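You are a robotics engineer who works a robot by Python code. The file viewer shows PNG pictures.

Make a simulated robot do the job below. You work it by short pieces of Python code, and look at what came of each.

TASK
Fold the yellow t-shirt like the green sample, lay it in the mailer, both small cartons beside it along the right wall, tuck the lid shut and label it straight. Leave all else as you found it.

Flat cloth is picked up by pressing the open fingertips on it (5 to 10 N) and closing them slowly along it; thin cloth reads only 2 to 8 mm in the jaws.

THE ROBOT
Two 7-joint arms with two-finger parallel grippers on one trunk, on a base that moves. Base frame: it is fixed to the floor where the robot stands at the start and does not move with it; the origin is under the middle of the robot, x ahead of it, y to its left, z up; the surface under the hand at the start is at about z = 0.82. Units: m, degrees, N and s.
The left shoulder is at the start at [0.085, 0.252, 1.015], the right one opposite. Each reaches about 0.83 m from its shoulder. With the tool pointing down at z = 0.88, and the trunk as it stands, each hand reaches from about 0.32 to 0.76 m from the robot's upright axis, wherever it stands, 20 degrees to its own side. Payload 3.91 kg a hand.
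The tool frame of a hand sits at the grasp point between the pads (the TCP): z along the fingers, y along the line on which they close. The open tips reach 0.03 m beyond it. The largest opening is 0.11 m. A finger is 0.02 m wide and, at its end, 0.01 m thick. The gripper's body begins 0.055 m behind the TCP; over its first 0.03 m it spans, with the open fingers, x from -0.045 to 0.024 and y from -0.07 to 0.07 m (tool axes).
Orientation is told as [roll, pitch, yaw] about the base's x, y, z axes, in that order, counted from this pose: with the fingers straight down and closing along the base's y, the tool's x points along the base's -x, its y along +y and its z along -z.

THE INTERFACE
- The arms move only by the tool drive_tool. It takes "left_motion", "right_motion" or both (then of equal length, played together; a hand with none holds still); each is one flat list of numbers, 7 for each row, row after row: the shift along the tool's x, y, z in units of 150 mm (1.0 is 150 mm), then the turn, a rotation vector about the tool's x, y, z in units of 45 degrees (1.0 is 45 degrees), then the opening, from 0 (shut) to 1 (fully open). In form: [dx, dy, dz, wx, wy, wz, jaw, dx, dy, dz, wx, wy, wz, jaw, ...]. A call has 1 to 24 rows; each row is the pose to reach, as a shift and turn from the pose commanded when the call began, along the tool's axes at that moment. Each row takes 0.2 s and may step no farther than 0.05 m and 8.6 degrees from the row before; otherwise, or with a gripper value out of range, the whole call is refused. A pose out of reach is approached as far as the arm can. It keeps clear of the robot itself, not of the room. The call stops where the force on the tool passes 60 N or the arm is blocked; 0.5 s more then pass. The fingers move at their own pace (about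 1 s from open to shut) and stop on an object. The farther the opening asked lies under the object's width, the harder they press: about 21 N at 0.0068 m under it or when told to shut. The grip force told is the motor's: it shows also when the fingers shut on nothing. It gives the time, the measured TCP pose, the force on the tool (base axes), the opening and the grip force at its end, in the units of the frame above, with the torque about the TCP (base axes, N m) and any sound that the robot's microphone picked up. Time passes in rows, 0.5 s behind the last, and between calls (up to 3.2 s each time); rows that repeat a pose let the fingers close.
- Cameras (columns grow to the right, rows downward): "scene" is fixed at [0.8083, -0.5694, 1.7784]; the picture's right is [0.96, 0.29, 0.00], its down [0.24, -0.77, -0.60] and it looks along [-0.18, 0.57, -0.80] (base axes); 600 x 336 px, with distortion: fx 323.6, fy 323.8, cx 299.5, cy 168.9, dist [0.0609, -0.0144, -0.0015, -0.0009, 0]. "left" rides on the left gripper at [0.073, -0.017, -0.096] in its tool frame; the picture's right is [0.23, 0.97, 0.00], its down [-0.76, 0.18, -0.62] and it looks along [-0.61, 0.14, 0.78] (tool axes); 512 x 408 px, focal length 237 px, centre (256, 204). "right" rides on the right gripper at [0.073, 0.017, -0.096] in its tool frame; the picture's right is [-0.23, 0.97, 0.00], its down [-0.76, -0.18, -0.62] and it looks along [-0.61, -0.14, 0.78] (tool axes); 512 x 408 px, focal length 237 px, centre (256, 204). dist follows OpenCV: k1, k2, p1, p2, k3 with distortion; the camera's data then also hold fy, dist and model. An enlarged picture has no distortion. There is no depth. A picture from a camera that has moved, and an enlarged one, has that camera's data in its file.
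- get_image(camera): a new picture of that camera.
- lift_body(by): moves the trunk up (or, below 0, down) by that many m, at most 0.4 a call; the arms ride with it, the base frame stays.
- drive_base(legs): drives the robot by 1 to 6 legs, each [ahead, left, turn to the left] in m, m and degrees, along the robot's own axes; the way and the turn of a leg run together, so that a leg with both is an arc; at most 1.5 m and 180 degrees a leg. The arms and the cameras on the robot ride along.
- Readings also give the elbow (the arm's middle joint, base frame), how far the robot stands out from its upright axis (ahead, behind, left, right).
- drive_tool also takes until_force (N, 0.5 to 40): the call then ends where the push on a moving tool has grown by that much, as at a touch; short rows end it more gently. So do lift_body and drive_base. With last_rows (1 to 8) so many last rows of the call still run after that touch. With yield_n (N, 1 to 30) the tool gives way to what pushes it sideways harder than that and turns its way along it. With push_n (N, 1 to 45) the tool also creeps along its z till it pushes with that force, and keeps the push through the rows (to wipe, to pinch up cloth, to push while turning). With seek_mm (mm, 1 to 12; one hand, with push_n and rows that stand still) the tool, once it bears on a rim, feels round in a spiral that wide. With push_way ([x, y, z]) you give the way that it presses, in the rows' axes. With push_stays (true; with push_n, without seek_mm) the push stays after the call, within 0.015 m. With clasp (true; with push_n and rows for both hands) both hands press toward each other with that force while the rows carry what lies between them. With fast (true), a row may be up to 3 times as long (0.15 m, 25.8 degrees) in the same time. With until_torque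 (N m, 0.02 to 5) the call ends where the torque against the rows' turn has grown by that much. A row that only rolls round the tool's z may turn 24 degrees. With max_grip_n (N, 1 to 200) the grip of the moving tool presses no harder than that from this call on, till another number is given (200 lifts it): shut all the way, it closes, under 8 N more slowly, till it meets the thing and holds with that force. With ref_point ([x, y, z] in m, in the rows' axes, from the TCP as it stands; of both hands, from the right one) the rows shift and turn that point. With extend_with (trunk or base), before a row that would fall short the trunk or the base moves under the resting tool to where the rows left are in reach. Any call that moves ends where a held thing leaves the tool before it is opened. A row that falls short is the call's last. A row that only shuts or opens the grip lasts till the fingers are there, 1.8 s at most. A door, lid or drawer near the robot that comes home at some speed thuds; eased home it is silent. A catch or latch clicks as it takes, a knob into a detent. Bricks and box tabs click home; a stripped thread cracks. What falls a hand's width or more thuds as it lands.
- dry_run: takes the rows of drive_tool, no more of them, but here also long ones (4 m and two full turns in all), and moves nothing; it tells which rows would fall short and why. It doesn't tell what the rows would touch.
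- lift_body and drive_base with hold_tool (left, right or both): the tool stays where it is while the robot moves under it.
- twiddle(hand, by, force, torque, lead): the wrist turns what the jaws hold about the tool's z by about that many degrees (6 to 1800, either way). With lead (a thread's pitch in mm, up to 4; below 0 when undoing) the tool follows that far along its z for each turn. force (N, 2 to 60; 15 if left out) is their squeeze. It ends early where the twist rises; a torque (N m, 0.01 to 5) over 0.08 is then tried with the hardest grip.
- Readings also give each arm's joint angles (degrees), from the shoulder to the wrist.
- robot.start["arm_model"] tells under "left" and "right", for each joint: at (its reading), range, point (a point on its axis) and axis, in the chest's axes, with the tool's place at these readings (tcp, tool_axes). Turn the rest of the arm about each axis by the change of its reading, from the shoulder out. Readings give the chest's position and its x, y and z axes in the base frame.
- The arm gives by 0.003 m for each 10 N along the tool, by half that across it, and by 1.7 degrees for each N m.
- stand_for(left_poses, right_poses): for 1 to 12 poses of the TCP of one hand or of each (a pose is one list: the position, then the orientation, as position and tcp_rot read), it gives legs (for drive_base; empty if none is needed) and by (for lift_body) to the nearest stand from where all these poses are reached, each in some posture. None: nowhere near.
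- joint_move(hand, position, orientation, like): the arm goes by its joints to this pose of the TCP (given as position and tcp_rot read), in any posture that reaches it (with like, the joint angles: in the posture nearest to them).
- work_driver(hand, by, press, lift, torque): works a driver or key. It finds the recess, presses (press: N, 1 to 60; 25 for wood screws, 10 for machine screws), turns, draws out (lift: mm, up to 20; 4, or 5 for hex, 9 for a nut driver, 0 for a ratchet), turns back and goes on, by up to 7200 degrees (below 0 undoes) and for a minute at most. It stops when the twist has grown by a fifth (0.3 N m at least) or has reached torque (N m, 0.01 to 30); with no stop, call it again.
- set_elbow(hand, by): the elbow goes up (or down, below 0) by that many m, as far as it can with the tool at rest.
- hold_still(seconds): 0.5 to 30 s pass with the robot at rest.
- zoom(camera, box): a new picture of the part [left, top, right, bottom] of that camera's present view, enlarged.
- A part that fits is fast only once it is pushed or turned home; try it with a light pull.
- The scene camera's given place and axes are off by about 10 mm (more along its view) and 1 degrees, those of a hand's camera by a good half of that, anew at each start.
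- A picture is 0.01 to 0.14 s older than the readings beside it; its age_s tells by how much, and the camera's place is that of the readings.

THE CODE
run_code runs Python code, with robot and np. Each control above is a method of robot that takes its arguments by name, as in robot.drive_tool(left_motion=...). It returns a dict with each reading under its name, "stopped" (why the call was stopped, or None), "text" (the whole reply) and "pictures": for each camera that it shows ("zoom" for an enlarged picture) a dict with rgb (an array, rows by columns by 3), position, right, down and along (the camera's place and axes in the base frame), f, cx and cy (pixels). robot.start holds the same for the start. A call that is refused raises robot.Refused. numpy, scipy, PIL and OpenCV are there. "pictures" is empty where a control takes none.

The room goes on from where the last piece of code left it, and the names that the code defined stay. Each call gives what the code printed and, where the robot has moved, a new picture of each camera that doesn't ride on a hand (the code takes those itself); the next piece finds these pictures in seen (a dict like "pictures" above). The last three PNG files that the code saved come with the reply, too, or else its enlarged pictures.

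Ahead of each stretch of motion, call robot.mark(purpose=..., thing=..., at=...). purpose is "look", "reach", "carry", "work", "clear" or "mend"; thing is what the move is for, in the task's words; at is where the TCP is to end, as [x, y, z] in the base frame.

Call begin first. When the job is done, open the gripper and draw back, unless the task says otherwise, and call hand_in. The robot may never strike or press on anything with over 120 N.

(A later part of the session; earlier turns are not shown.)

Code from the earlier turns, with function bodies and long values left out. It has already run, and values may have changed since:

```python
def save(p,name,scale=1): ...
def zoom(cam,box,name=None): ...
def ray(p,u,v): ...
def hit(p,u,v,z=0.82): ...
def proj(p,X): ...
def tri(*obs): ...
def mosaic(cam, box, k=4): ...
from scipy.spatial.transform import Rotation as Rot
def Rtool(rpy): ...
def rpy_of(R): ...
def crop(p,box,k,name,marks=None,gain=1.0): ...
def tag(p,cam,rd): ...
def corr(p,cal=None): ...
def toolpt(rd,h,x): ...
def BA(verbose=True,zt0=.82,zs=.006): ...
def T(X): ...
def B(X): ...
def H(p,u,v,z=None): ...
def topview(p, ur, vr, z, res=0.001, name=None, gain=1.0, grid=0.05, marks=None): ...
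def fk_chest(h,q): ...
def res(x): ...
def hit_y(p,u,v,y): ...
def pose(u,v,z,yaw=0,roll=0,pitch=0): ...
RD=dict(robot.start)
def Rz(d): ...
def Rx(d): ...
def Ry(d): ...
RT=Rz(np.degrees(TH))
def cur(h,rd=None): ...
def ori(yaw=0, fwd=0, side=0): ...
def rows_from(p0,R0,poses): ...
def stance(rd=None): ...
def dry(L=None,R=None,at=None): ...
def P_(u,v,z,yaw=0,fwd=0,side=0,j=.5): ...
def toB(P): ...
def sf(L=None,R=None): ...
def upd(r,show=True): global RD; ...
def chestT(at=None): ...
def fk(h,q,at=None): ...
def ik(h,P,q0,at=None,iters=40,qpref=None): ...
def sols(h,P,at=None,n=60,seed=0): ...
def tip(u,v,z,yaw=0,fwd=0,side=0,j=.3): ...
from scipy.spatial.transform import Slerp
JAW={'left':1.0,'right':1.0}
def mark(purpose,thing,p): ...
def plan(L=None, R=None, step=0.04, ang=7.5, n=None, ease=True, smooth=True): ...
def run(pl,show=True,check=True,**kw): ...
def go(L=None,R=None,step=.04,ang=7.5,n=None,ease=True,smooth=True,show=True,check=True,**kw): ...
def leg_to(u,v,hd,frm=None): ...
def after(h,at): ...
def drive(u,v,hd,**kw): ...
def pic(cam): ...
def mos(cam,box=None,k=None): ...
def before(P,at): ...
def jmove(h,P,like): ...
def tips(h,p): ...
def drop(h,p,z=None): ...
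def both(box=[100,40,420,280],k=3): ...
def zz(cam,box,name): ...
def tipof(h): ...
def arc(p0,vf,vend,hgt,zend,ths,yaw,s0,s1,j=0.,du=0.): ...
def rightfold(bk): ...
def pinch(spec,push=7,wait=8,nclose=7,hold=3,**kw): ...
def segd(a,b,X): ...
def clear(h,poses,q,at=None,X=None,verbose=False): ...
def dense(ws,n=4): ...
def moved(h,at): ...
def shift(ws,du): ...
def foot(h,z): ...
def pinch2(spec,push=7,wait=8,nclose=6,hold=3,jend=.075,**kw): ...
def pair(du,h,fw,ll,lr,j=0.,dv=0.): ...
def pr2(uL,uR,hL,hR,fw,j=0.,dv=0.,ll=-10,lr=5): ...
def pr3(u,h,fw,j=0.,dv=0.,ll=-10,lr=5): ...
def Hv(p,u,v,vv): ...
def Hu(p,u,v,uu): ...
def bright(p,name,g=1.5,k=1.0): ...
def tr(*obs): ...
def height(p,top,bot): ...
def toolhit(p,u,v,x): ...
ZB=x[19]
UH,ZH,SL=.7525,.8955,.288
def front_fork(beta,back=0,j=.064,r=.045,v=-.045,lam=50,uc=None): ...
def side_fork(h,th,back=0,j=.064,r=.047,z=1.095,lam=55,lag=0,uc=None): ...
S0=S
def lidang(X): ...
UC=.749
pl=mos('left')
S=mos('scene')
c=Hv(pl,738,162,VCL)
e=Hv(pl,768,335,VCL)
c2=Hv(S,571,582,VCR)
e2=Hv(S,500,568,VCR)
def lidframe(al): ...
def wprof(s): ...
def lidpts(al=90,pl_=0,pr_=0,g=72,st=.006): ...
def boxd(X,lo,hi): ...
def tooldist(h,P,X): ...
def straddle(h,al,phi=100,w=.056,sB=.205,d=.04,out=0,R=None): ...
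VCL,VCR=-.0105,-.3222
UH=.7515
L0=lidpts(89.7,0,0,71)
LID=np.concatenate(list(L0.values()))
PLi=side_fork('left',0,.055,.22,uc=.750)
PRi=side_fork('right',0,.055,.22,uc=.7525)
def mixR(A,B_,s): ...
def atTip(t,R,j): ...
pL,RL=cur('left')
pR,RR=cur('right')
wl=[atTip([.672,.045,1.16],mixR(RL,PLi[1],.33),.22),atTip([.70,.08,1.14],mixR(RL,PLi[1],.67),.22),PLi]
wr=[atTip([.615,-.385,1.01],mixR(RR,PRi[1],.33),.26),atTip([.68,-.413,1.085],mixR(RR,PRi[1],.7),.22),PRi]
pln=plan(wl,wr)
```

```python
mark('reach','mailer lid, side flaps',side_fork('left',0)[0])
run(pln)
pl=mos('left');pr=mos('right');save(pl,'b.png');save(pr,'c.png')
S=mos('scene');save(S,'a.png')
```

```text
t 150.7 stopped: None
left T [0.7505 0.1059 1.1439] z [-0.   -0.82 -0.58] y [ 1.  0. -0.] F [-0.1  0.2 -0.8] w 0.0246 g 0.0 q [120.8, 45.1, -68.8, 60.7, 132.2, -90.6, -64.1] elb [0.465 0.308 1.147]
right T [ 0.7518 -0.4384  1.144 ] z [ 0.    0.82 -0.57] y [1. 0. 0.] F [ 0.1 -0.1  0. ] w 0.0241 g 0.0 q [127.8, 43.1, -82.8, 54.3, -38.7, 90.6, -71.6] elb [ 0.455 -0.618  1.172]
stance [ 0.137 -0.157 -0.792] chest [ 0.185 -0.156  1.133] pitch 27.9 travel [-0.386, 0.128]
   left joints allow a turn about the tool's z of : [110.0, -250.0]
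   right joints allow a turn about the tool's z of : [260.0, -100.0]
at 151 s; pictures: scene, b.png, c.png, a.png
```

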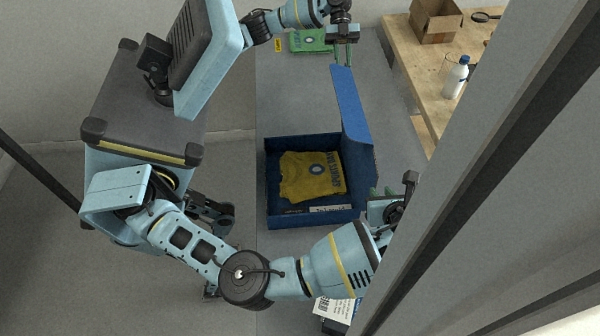

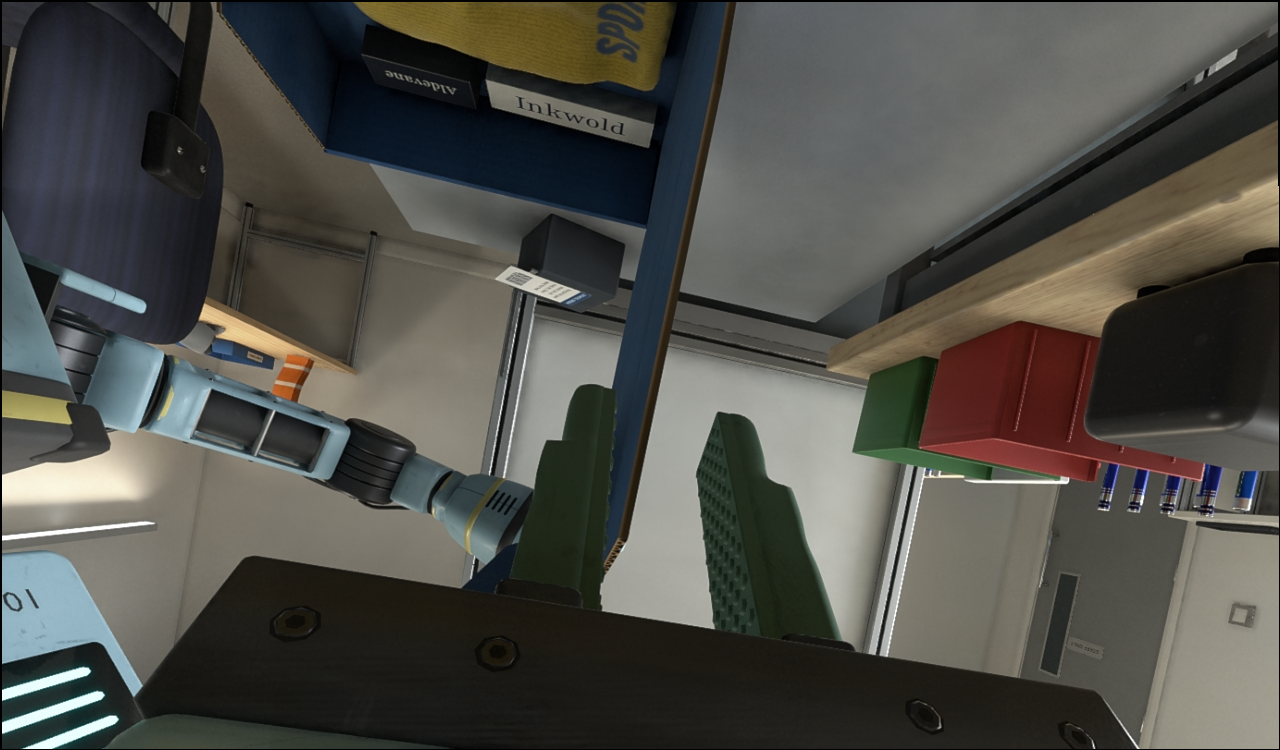

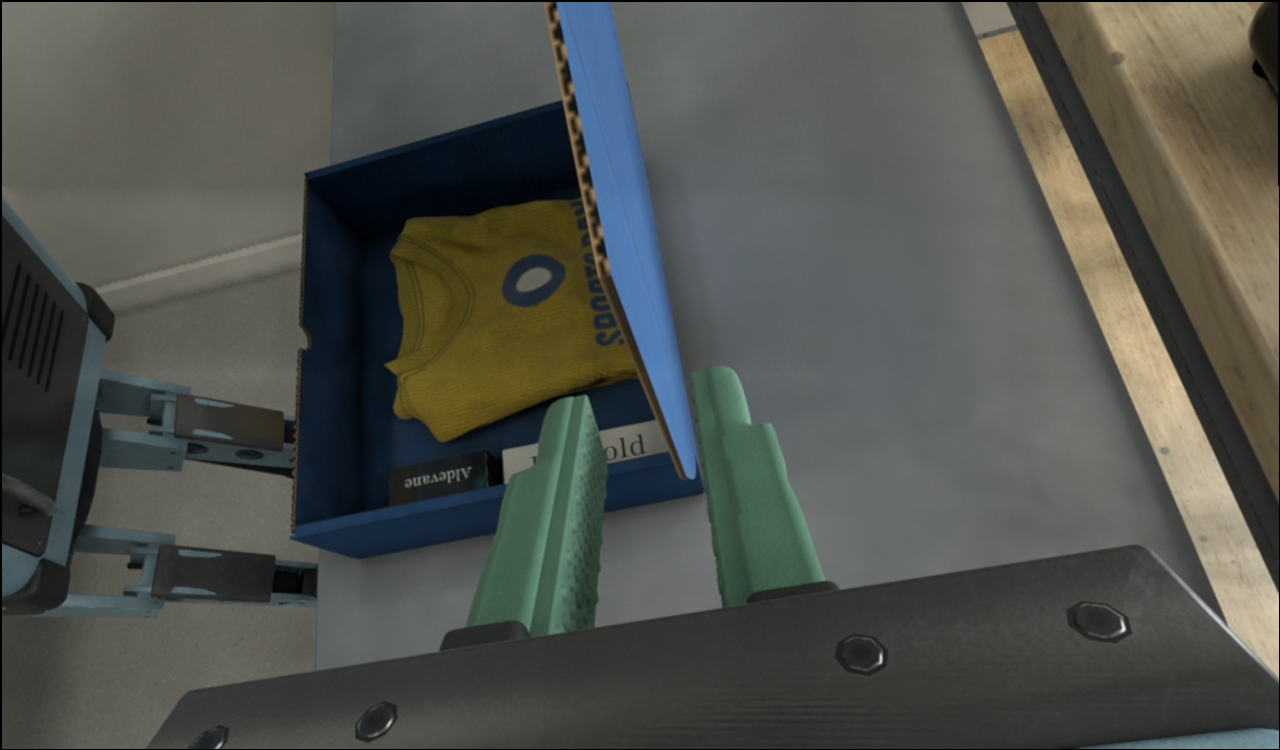

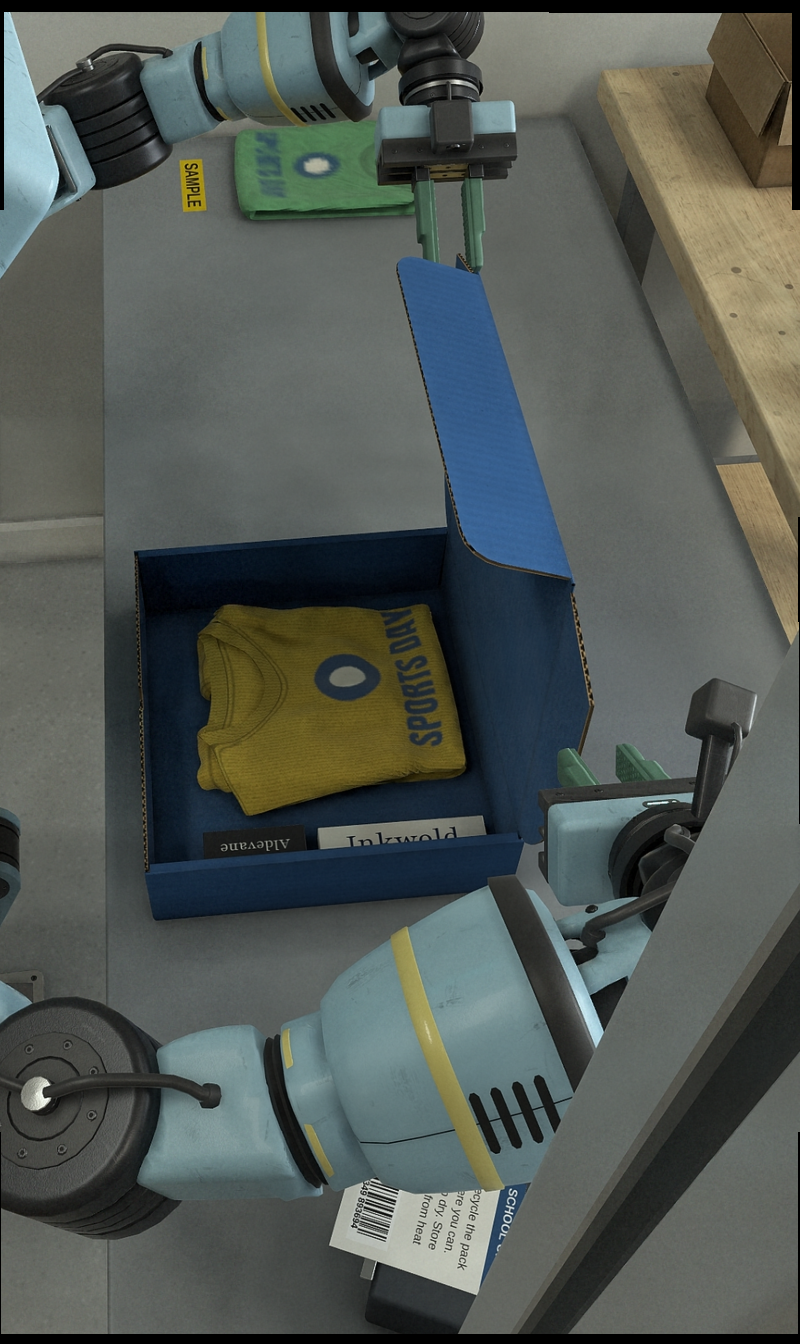

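```python
print('L edge',[Hv(pl,x,y,.061).round(4) for x,y in[(690,218),(660,370),(626,535)]],'fingers',Hv(pl,615,390,tipof('left')[1]),Hv(pl,717,413,tipof('left')[1]),tipof('left'))
print('R edge',[Hv(pr,x,y,-.394).round(4) for x,y in[(607,278),(640,375),(670,450)]],'fingers',Hv(pr,588,397,tipof('right')[1]),Hv(pr,694,372,tipof('right')[1]),tipof('right'))
print('R corner',tr((pr,606,275),(S,593,706)))
print('front corners by right cam',H(pr,305,174,ZB),H(pr,292,538,ZB),'notch',H(pr,300,322,ZB),H(pr,299,350,ZB))
print('front corners by scene',H(S,135,552,ZB),H(S,146,871,ZB))
```

```text
L edge [array([0.7506, 0.061 , 1.0618]), array([0.7503, 0.061 , 1.1058]), array([0.7496, 0.061 , 1.1546])] fingers [0.7377 0.0814 1.1173] [0.7646 0.0814 1.1177] [0.7505 0.0814 1.1266]
R edge [array([ 0.7518, -0.394 ,  1.1572]), array([ 0.7512, -0.394 ,  1.1157]), array([ 0.7518, -0.394 ,  1.0585])] fingers [ 0.7424 -0.4139  1.1461] [ 0.7658 -0.4139  1.1471] [ 0.7518 -0.4139  1.1268]
R corner (array([ 0.7513, -0.3941,  1.1558]), [0.0015, 0.0015])
front corners by right cam [ 0.4615 -0.0036  0.8953] [ 0.4618 -0.3376  0.8953] notch [ 0.4619 -0.1562  0.8953] [ 0.4619 -0.1822  0.8953]
front corners by scene [ 0.4597 -0.0006  0.8953] [ 0.4622 -0.3367  0.8953]
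at 151 s; pictures: none, as the robot has not moved
```

```python
UF=.7497
def SF(th,back=0,j=.064,lag=0): return [side_fork(h,th,back,j,r=.045,lag=lag,uc=UF) for h in('left','right')]
def both(seq,**kw):
    pln=plan([s[0] for s in seq],[s[1] for s in seq],**{k:kw.pop(k) for k in('step','ang','n','ease') if k in kw})
    return runall(pln,**kw)
def runall(pln,**kw):
    # a stop only because a loosely forked flap came off a pad is no reason to halt: go on with the rows left
    while True:
        r=run(pln,**kw)
        if not r['stopped'] or 'held thing left' not in r['stopped']: return r
        N=len(next(iter(pln.values())))
        k=int(np.argmin([sum(np.linalg.norm(cur(h)[0]-pln[h][i][0])+.2*Rot.from_matrix(cur(h)[1].T@pln[h][i][1]).magnitude() for h in pln) for i in range(N)]))
        for h in pln: JAW[h]=pln[h][k][2]
        if k>=N-1: return r
        pln={h:ps[k+1:] for h,ps in pln.items()}
mark('work','mailer lid, side flaps',SF(118,lag=33)[0][0])
r=both([SF(0,0,.15)],show=False)
print(r['stopped'],RD['left_contact_force'],RD['right_contact_force'])
if not r['stopped']:
    r=both([SF(.5)]+[SF(t) for t in(10,20,30,40,50,60,70,80)]+[SF(92,j=.09,lag=8),SF(105,j=.13,lag=20),SF(118,j=.17,lag=33)],ang=6,step=.012)
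pl=mos('left');pr=mos('right');save(pl,'b.png');save(pr,'c.png')
S=mos('scene');save(S,'a.png')
```

```text
None [-0.2, 0.1, -0.9] [0.2, -0.2, 0.1]
t 154.5 stopped: stopped in row 9 (left hand): the held thing left the tool; the commanded pose is now the measured one
left T [0.7024 0.0429 1.113 ] z [ 0.54 -0.61 -0.57] y [ 0.75  0.67 -0.01] F [ 1.3  2.6 -0.7] w 0.0087 g 1.8 q [126.5, 62.7, -82.6, 111.8, 96.2, -47.2, 4.0] elb [0.389 0.375 1.152]
right T [ 0.7019 -0.3746  1.1123] z [ 0.55  0.61 -0.57] y [ 0.75 -0.67  0.  ] F [ 0.3 -3.3  0.1] w 0.0087 g 2.4 q [138.6, 62.1, -98.2, 109.6, -75.5, 41.1, -2.9] elb [ 0.367 -0.692  1.181]
stance [ 0.138 -0.157 -0.792] chest [ 0.186 -0.156  1.131] pitch 28.1 travel [-0.386, 0.129]
   left joints allow a turn about the tool's z of : [170.0, -170.0]
   right joints allow a turn about the tool's z of : [190.0, -170.0]
   stopped in row 9 (left hand) : the held thing left the tool; the commanded pose is now the measured one
t 157.5 stopped: None
left T [ 0.6856 -0.0275  1.1122] z [ 0.82 -0.06 -0.57] y [0.07 1.   0.  ] F [0.6 7.5 0.1] w 0.0206 g 6.2 q [132.6, 40.8, -87.3, 123.8, 51.3, -84.7, 81.5] elb [0.473 0.286 1.191]
right T [ 0.6866 -0.3071  1.1132] z [ 0.82  0.06 -0.57] y [ 0.07 -1.    0.  ] F [  1.  -10.    0.8] w 0.0215 g 6.5 q [146.2, 41.5, -102.7, 123.2, -124.4, 73.1, 85.3] elb [ 0.437 -0.61   1.242]
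stance [ 0.138 -0.157 -0.792] chest [ 0.186 -0.156  1.131] pitch 28.1 travel [-0.386, 0.129]
   left joints allow a turn about the tool's z of : [270.0, -130.0]
   right joints allow a turn about the tool's z of : [140.0, -270.0]
at 157 s; pictures: scene, b.png, c.png, a.png
```

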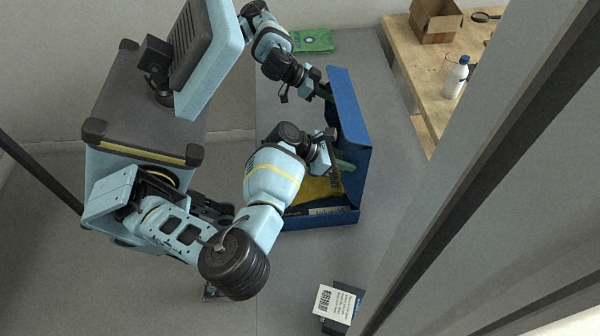

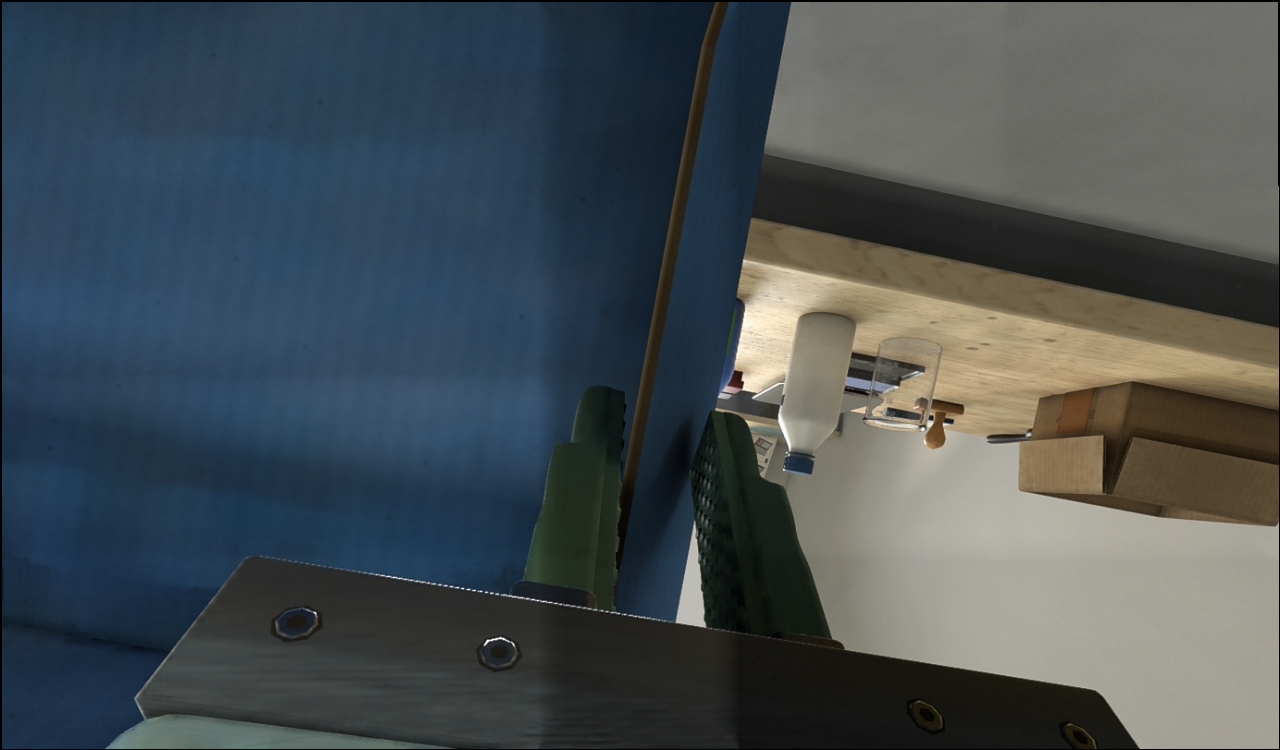

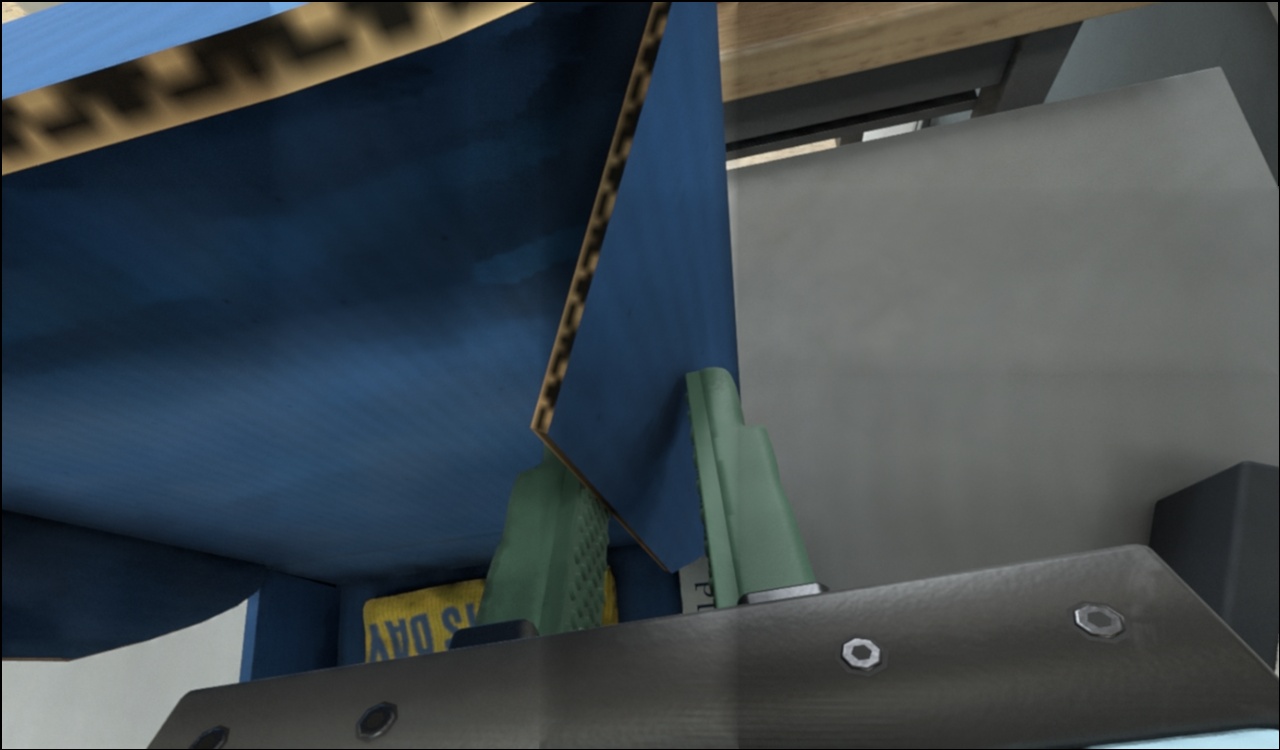

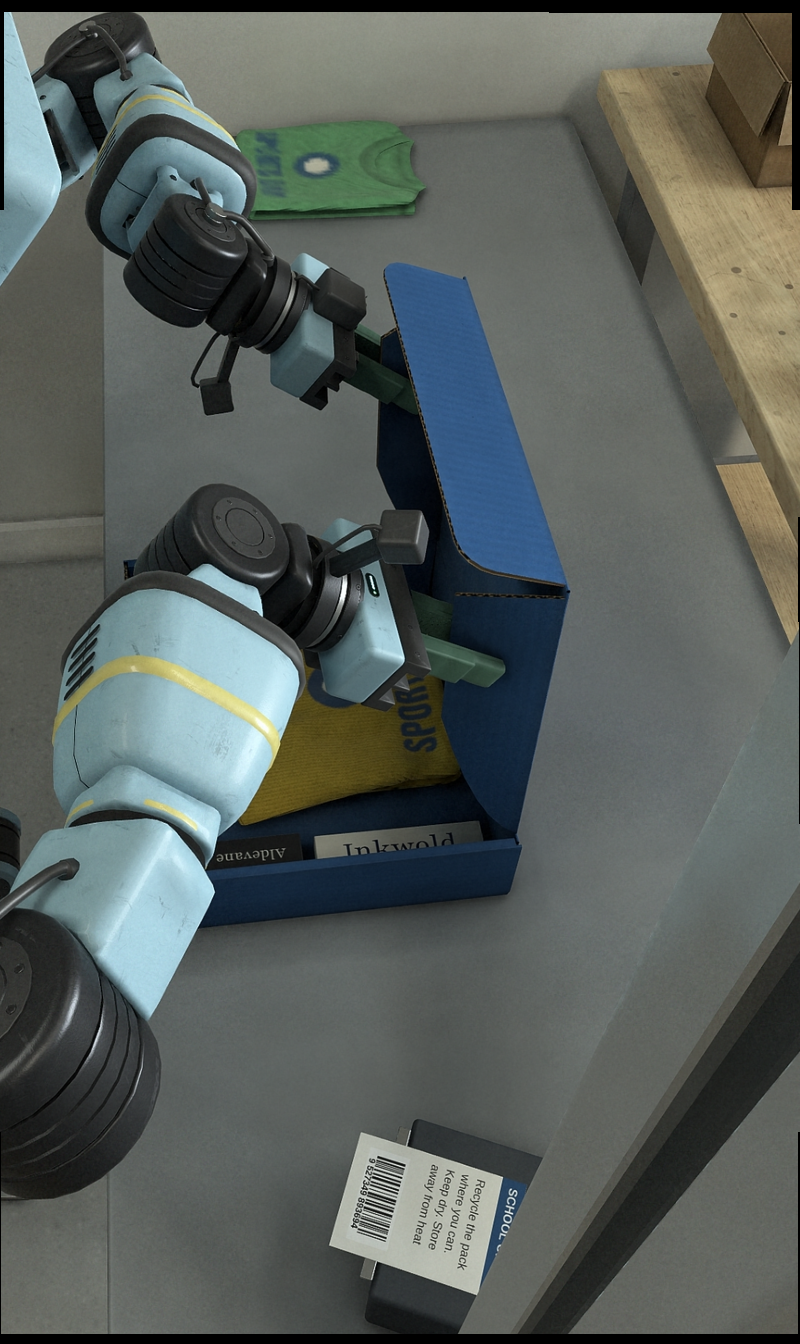

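```python
mark('clear','mailer lid, side flaps',SF(52,.055,.3)[0][0])
r=both([SF(100,j=.17,lag=22),SF(80,j=.18,lag=12),SF(62,.004,j=.22,lag=4),SF(52,.055,j=.3,lag=8)],ang=7,step=.018)
pl=mos('left');pr=mos('right');save(pl,'b.png');save(pr,'c.png')
S=mos('scene');save(S,'a.png')
```

```text
t 159.7 stopped: None
left T [0.6671 0.0653 1.1441] z [ 0.56 -0.6  -0.57] y [0.73 0.68 0.  ] F [ 1.1 -0.5 -0.4] w 0.0325 g 0.1 q [130.6, 68.4, -80.7, 117.1, 98.7, -51.5, 6.3] elb [0.358 0.392 1.159]
right T [ 0.6668 -0.3961  1.1433] z [ 0.56  0.61 -0.57] y [ 0.73 -0.68 -0.  ] F [ 0.2 -0.3  0. ] w 0.0325 g 0.1 q [144.1, 68.1, -97.8, 114.4, -72.9, 45.6, -1.3] elb [ 0.333 -0.708  1.185]
stance [ 0.138 -0.157 -0.792] chest [ 0.186 -0.156  1.132] pitch 28.0 travel [-0.386, 0.129]
   left joints allow a turn about the tool's z of : [170.0, -160.0]
   right joints allow a turn about the tool's z of : [180.0, -170.0]
at 160 s; pictures: scene, b.png, c.png, a.png
```

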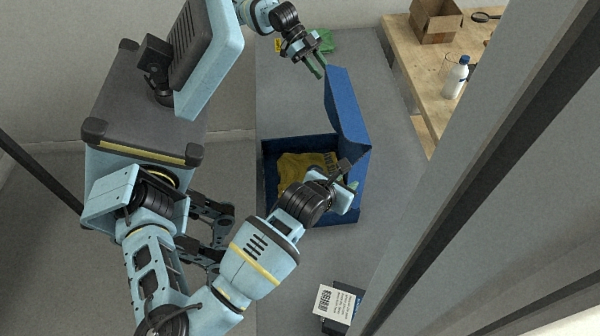

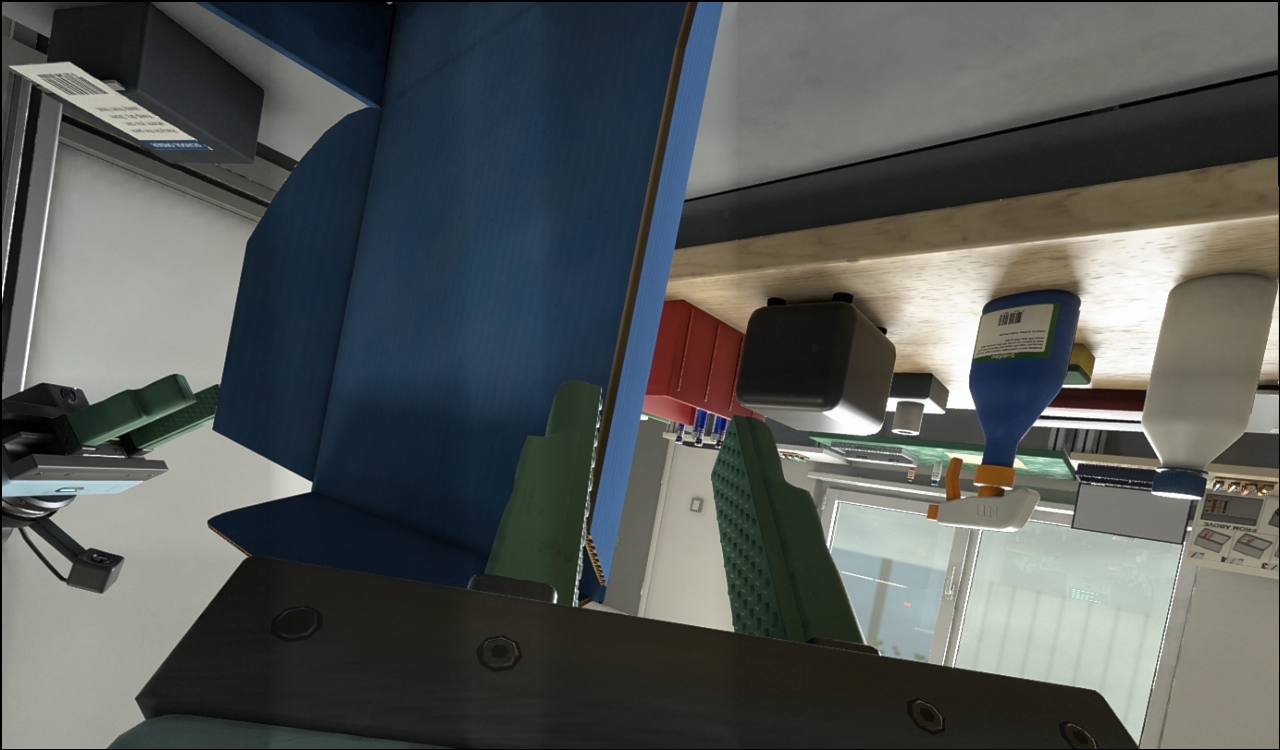

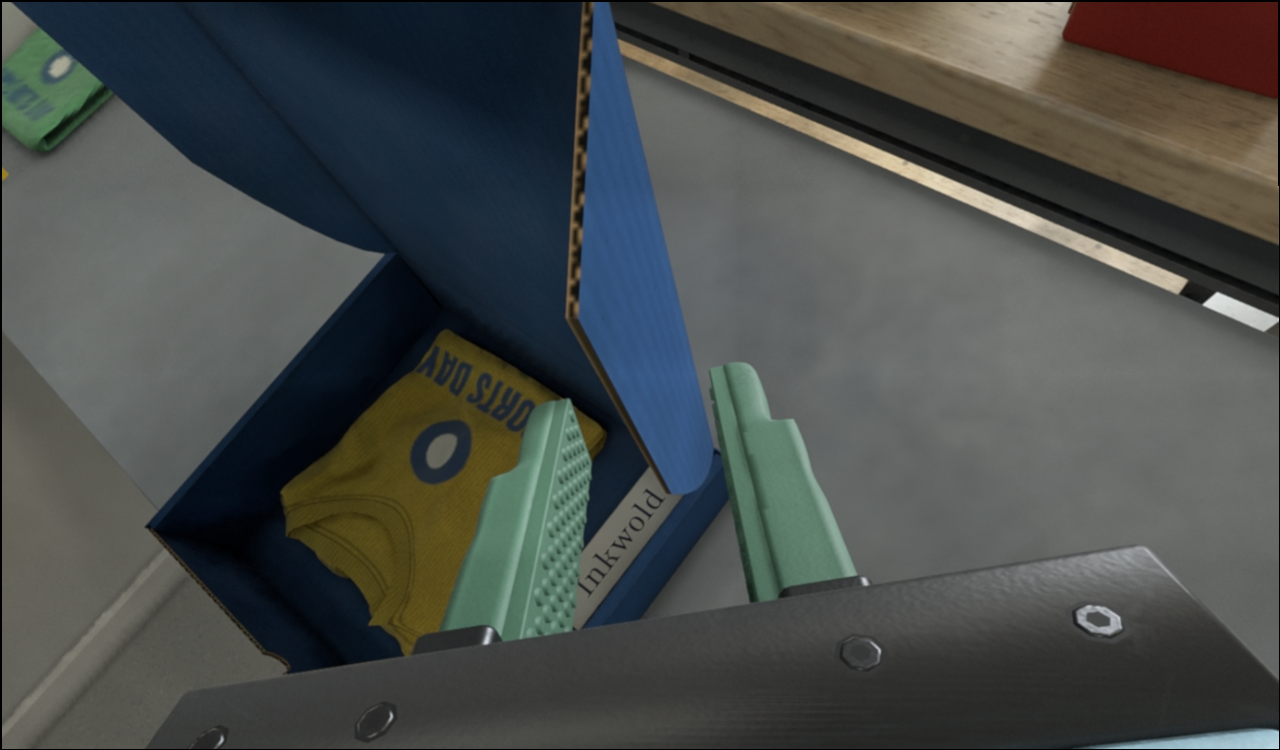

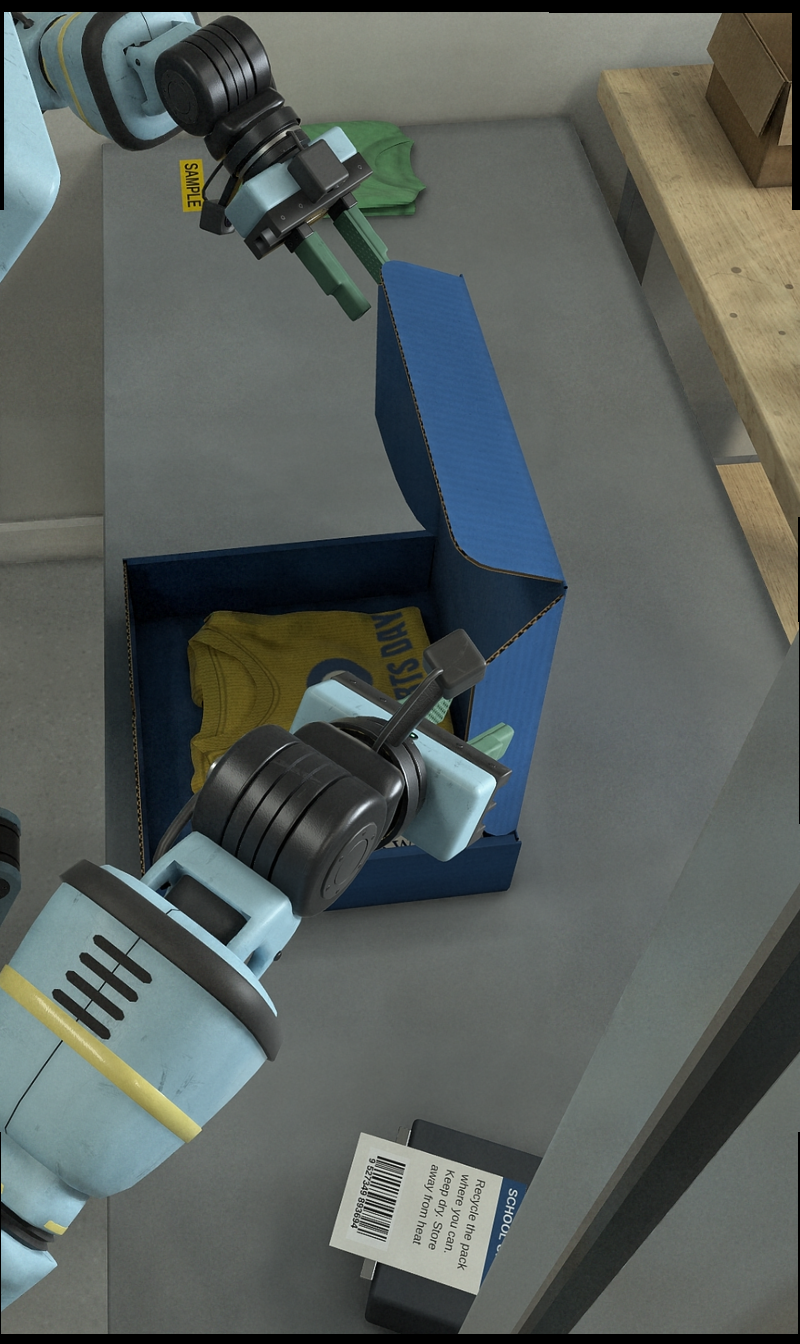

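```python
print('FL',H(S,123,560,ZB),H(pr,146,526,ZB),'BR',H(S,521,841,ZB),'BL',H(pr,388,254,ZB),H(S,432,531,ZB))
print('front edge',H(S,140,850,ZB),H(pr,265,650,ZB),'right rim outer',H(S,400,848,ZB),H(S0,400,853,ZB))
cr=tr((pl,313,490),(S,565,586));print('crease R',cr)
cl=tr((pl,604,595),(S,463,276));print('crease L',cl)
er=tr((pl,213,430),(pr,568,317));print('R flap corner',er,tr((S,486,661),(pr,568,317)))
el=tr((pr,192,161),(S,376,414));print('L flap low corner',el)
print('R flap low corner',tr((pl,246,243),(pr,668,490)))
print('hinge R inner',H(pl,382,108,ZB))
```

```text
FL [ 0.4485 -0.0096  0.8953] [ 0.4495 -0.0085  0.8953] BR [ 0.7551 -0.3373  0.8953] BL [ 0.7333 -0.0056  0.8953] [ 0.7382 -0.001   0.8953]
front edge [ 0.4579 -0.3177  0.8953] [ 0.4557 -0.1647  0.8953] right rim outer [ 0.6602 -0.3347  0.8953] [ 0.6595 -0.3391  0.8953]
crease R (array([ 0.7474, -0.3241,  1.1859]), [0.0033, 0.0033])
crease L (array([ 0.7371, -0.0095,  1.1836]), [0.0011, 0.0011])
R flap corner (array([ 0.6893, -0.3595,  1.1555]), [0.0031, 0.0031]) (array([ 0.704 , -0.3238,  1.1079]), [0.0034, 0.0034])
L flap low corner (array([0.6842, 0.0346, 1.012 ]), [0.0002, 0.0002])
R flap low corner (array([ 0.6921, -0.3599,  1.0236]), [0.0019, 0.0019])
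hinge R inner [ 0.7603 -0.3401  0.8953]
at 160 s; pictures: none, as the robot has not moved
```

```python
UH,VCL,VCR=.7525,-.0125,-.3245
BOX=dict(c=np.array([.602,-.172,0]),psi=1.95);C0=np.array([.607,-.169,0])
def bx(X): return (np.asarray(X)-C0)@Rz(BOX['psi']).T+BOX['c']
def ubx(X): return (np.asarray(X)-BOX['c'])@Rz(BOX['psi'])+C0
def bP(P): return (bx(P[0]),Rz(BOX['psi'])@P[1],P[2])
def ST(al,phi,**k): return [bP(straddle(h,al,phi,**k)) for h in('left','right')]
print('L edge by left cam',[ubx(Hv(pl,x,y,vv)).round(4) for x,y in[(640,270)] for vv in(.025,.03,.035)], ubx(el[0]),ubx(er[0]))
Lp={k:bx(X) for k,X in lidpts(89,54,60,71).items()};LID=np.concatenate(list(Lp.values()))
pre=ST(89,55,out=.016)
way={}
for i,h in enumerate(('left','right')):
    sg=1-2*i;vc=VCL if i==0 else VCR;R0=cur(h)[1]
    way[h]=[atTip(bx([.705,vc+sg*.088,1.125]),mixR(R0,pre[i][1],.4),.36),atTip(bx([.738,vc+sg*.07,1.115]),mixR(R0,pre[i][1],.8),.47),pre[i]]
pln=plan(way['left'],way['right'])
for h in pln:
    print(h,len(pln[h]),[tooldist(h,P,LID).min().round(3) for P in pln[h]],clear(h,pln[h],np.array(RD[h+'_joint angles']))) 
print(dry(L=pln['left'],R=pln['right'])['text'][:300])
```

```text
L edge by left cam [array([0.7005, 0.0249, 1.0805]), array([0.6955, 0.0301, 1.083 ]), array([0.6905, 0.0353, 1.0856])] [0.6962 0.0347 1.012 ] [ 0.6879 -0.3594  1.1555]
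left 13 [np.float64(0.01), np.float64(0.019), np.float64(0.026), np.float64(0.032), np.float64(0.036), np.float64(0.037), np.float64(0.036), np.float64(0.036), np.float64(0.035), np.float64(0.036), np.float64(0.031), np.float64(0.02), np.float64(0.015)] (array([123.7885,  38.9855, -73.5716,  65.7985, 127.3357, -89.3544, -99.2566]), {'lid': np.float64(0.019), 'elbow_v': np.float64(0.396), 'elbow_z': np.float64(1.146), 'err': np.float64(0.0), 'margin': 26})
right 13 [np.float64(0.015), np.float64(0.022), np.float64(0.03), np.float64(0.036), np.float64(0.04), np.float64(0.041), np.float64(0.042), np.float64(0.042), np.float64(0.042), np.float64(0.043), np.float64(0.038), np.float64(0.023), np.float64(0.017)] (array([ 129.6358,   32.6656,  -85.4355,   51.3929,  -43.9193,   94.0275, -112.2448]), {'lid': np.float64(0.023), 'elbow_v': np.float64(-0.567), 'elbow_z': np.float64(1.171), 'err': np.float64(0.0), 'margin': 21})
every row is in reach
at 160 s; pictures: scene
```

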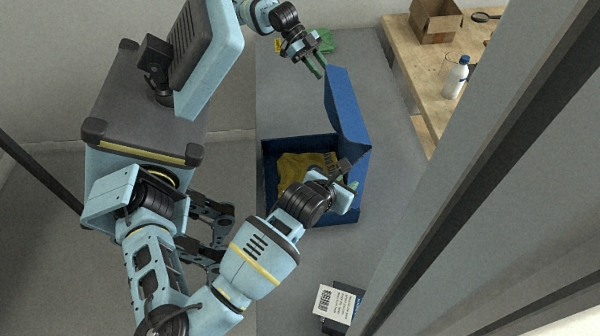

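```python
mark('work','mailer lid',ST(22,100)[0][0])
seq=[ST(88.5,58),ST(87,72),ST(84,86),ST(79,98),ST(70,101),ST(58,101)]
p2=plan(way['left'][:2]+[pre[0]],way['right'][:2]+[pre[1]])
r=run(p2,show=False);print(r['stopped'])
if not r['stopped']:
    r=both(seq,step=.02)
pl=mos('left');pr=mos('right');save(pl,'b.png');save(pr,'c.png')
S=mos('scene');save(S,'a.png')
```

```text
None
t 165.6 stopped: None
left T [ 0.6328 -0.0034  1.098 ] z [-0.07 -0.73 -0.68] y [ 0.74 -0.5   0.45] F [16.8 15.8 43.5] w 0.0499 g 0.1 q [119.8, 52.7, -73.3, 101.0, 127.5, -73.7, -83.6] elb [0.437 0.34  1.133]
right T [ 0.6434 -0.3368  1.0989] z [-0.13  0.71 -0.69] y [0.7  0.56 0.45] F [ 16.9 -15.1  43.8] w 0.0502 g 0.2 q [129.2, 51.0, -86.5, 92.9, -43.2, 76.2, -96.9] elb [ 0.425 -0.652  1.165]
stance [ 0.138 -0.157 -0.792] chest [ 0.186 -0.156  1.128] pitch 28.3 travel [-0.386, 0.129]
   left joints allow a turn about the tool's z of : [90.0, -280.0]
   right joints allow a turn about the tool's z of : [300.0, -80.0]
at 168 s; pictures: scene, b.png, c.png, a.png
```

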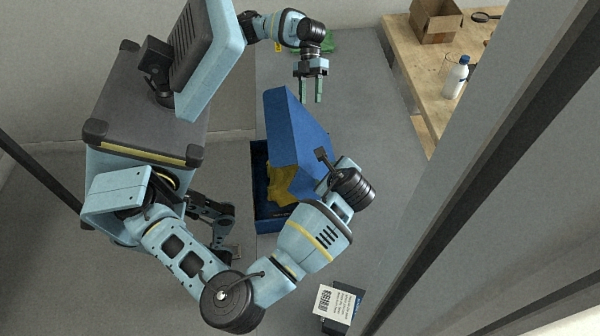

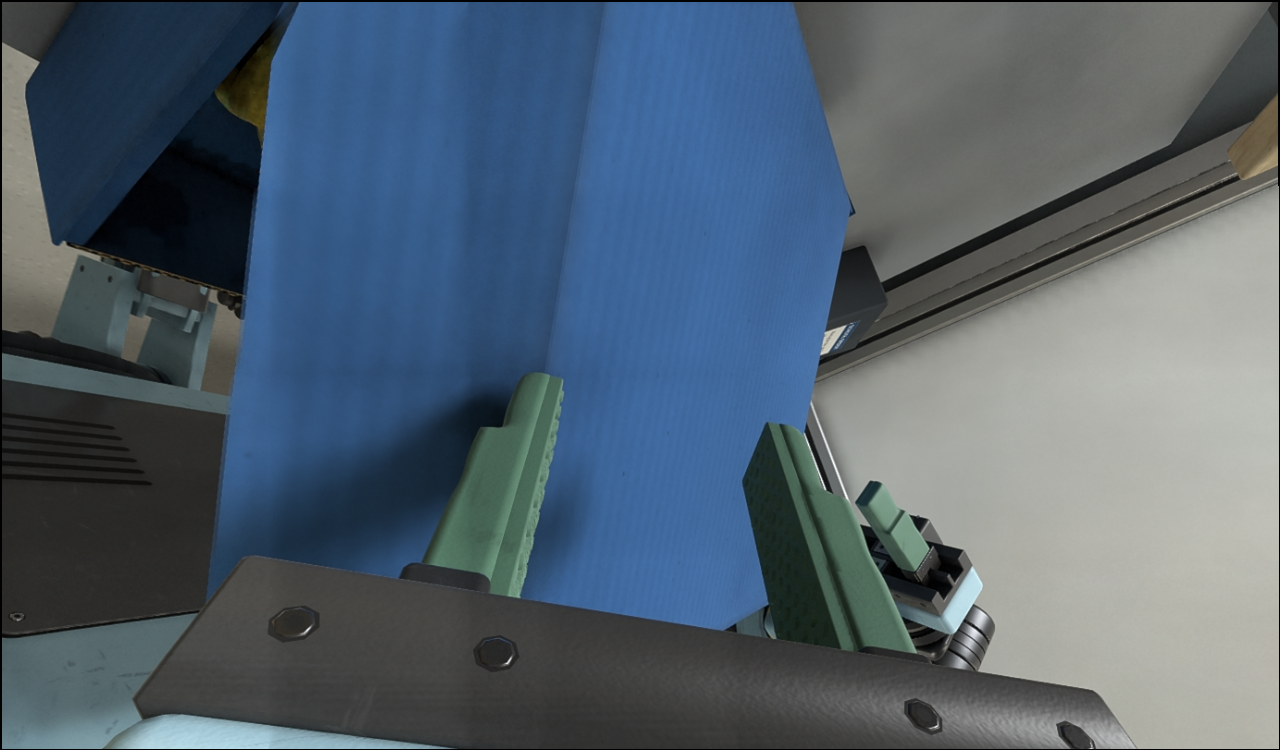

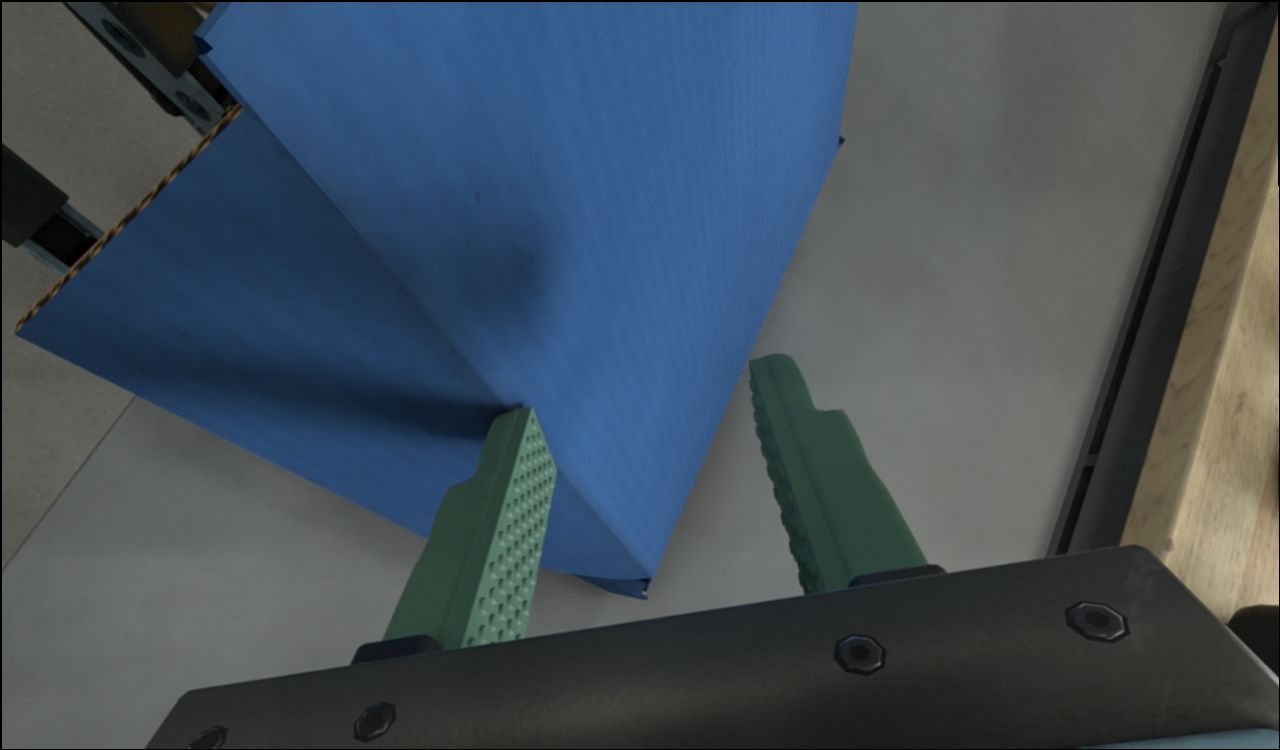

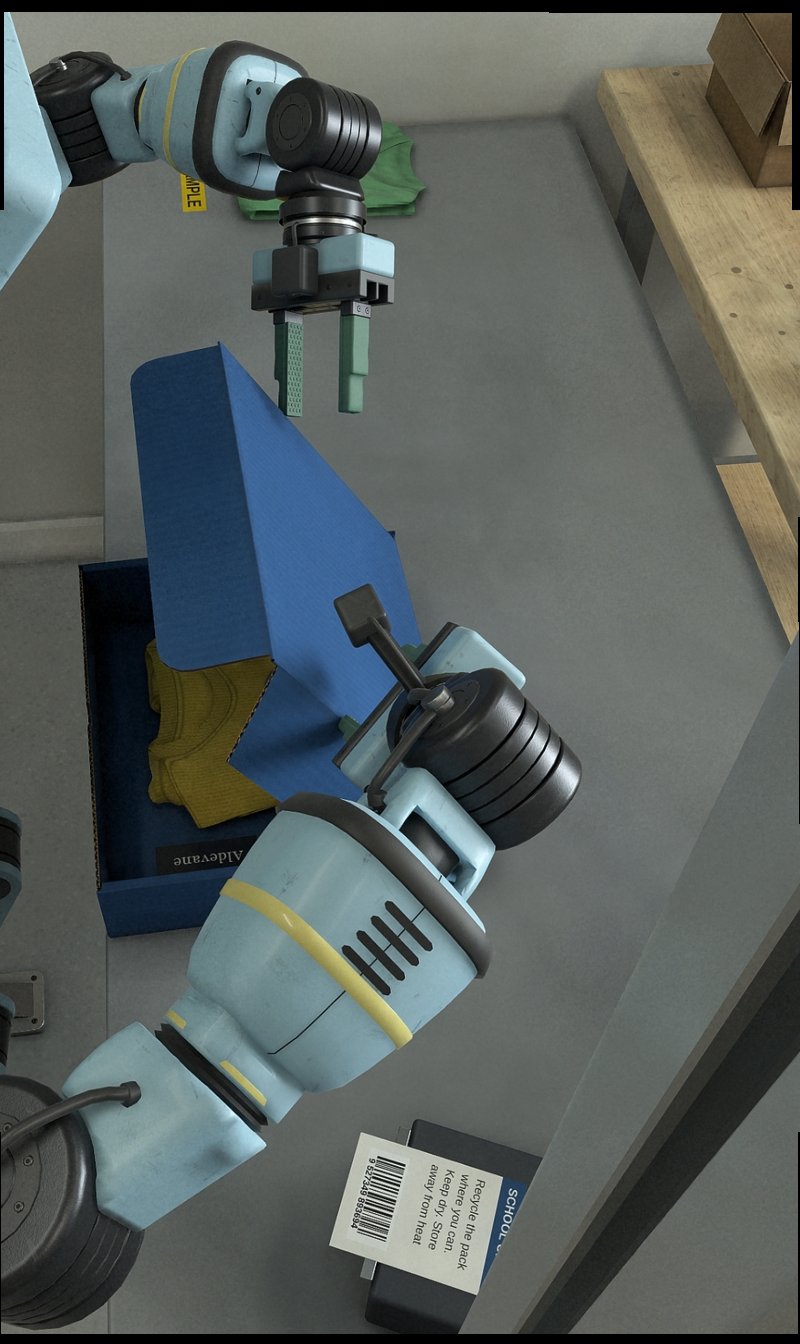

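```python
PLj,PRj,Sj=pl,pr,S
tl=cur('left');trr=cur('right')
Lw=(tl[0]+np.array([.014,.016,.032]),tl[1],JAW['left']);Rw=(trr[0]+np.array([.014,-.016,.032]),trr[1],JAW['right'])
mark('mend','mailer lid',Lw[0])
r=go(L=[Lw],R=[Rw],step=.012)
pl=mos('left');pr=mos('right');save(pl,'b.png');save(pr,'c.png')
S=mos('scene');save(S,'a.png')
```

```text
t 170.4 stopped: None
left T [0.6413 0.0028 1.1093] z [-0.07 -0.71 -0.7 ] y [ 0.73 -0.51  0.45] F [-0.   0.8 -0.2] w 0.0557 g 0.0 q [121.2, 51.8, -73.4, 98.2, 127.7, -76.1, -84.7] elb [0.439 0.335 1.142]
right T [ 0.6523 -0.3452  1.1094] z [-0.12  0.7  -0.7 ] y [0.7  0.57 0.44] F [ 0.5 -0.3  0.1] w 0.0557 g 0.1 q [129.6, 50.0, -85.8, 89.7, -43.6, 79.0, -97.7] elb [ 0.428 -0.647  1.17 ]
stance [ 0.138 -0.157 -0.792] chest [ 0.186 -0.156  1.131] pitch 28.1 travel [-0.386, 0.129]
   left joints allow a turn about the tool's z of : [90.0, -280.0]
   right joints allow a turn about the tool's z of : [300.0, -80.0]
at 170 s; pictures: scene, b.png, c.png, a.png
```

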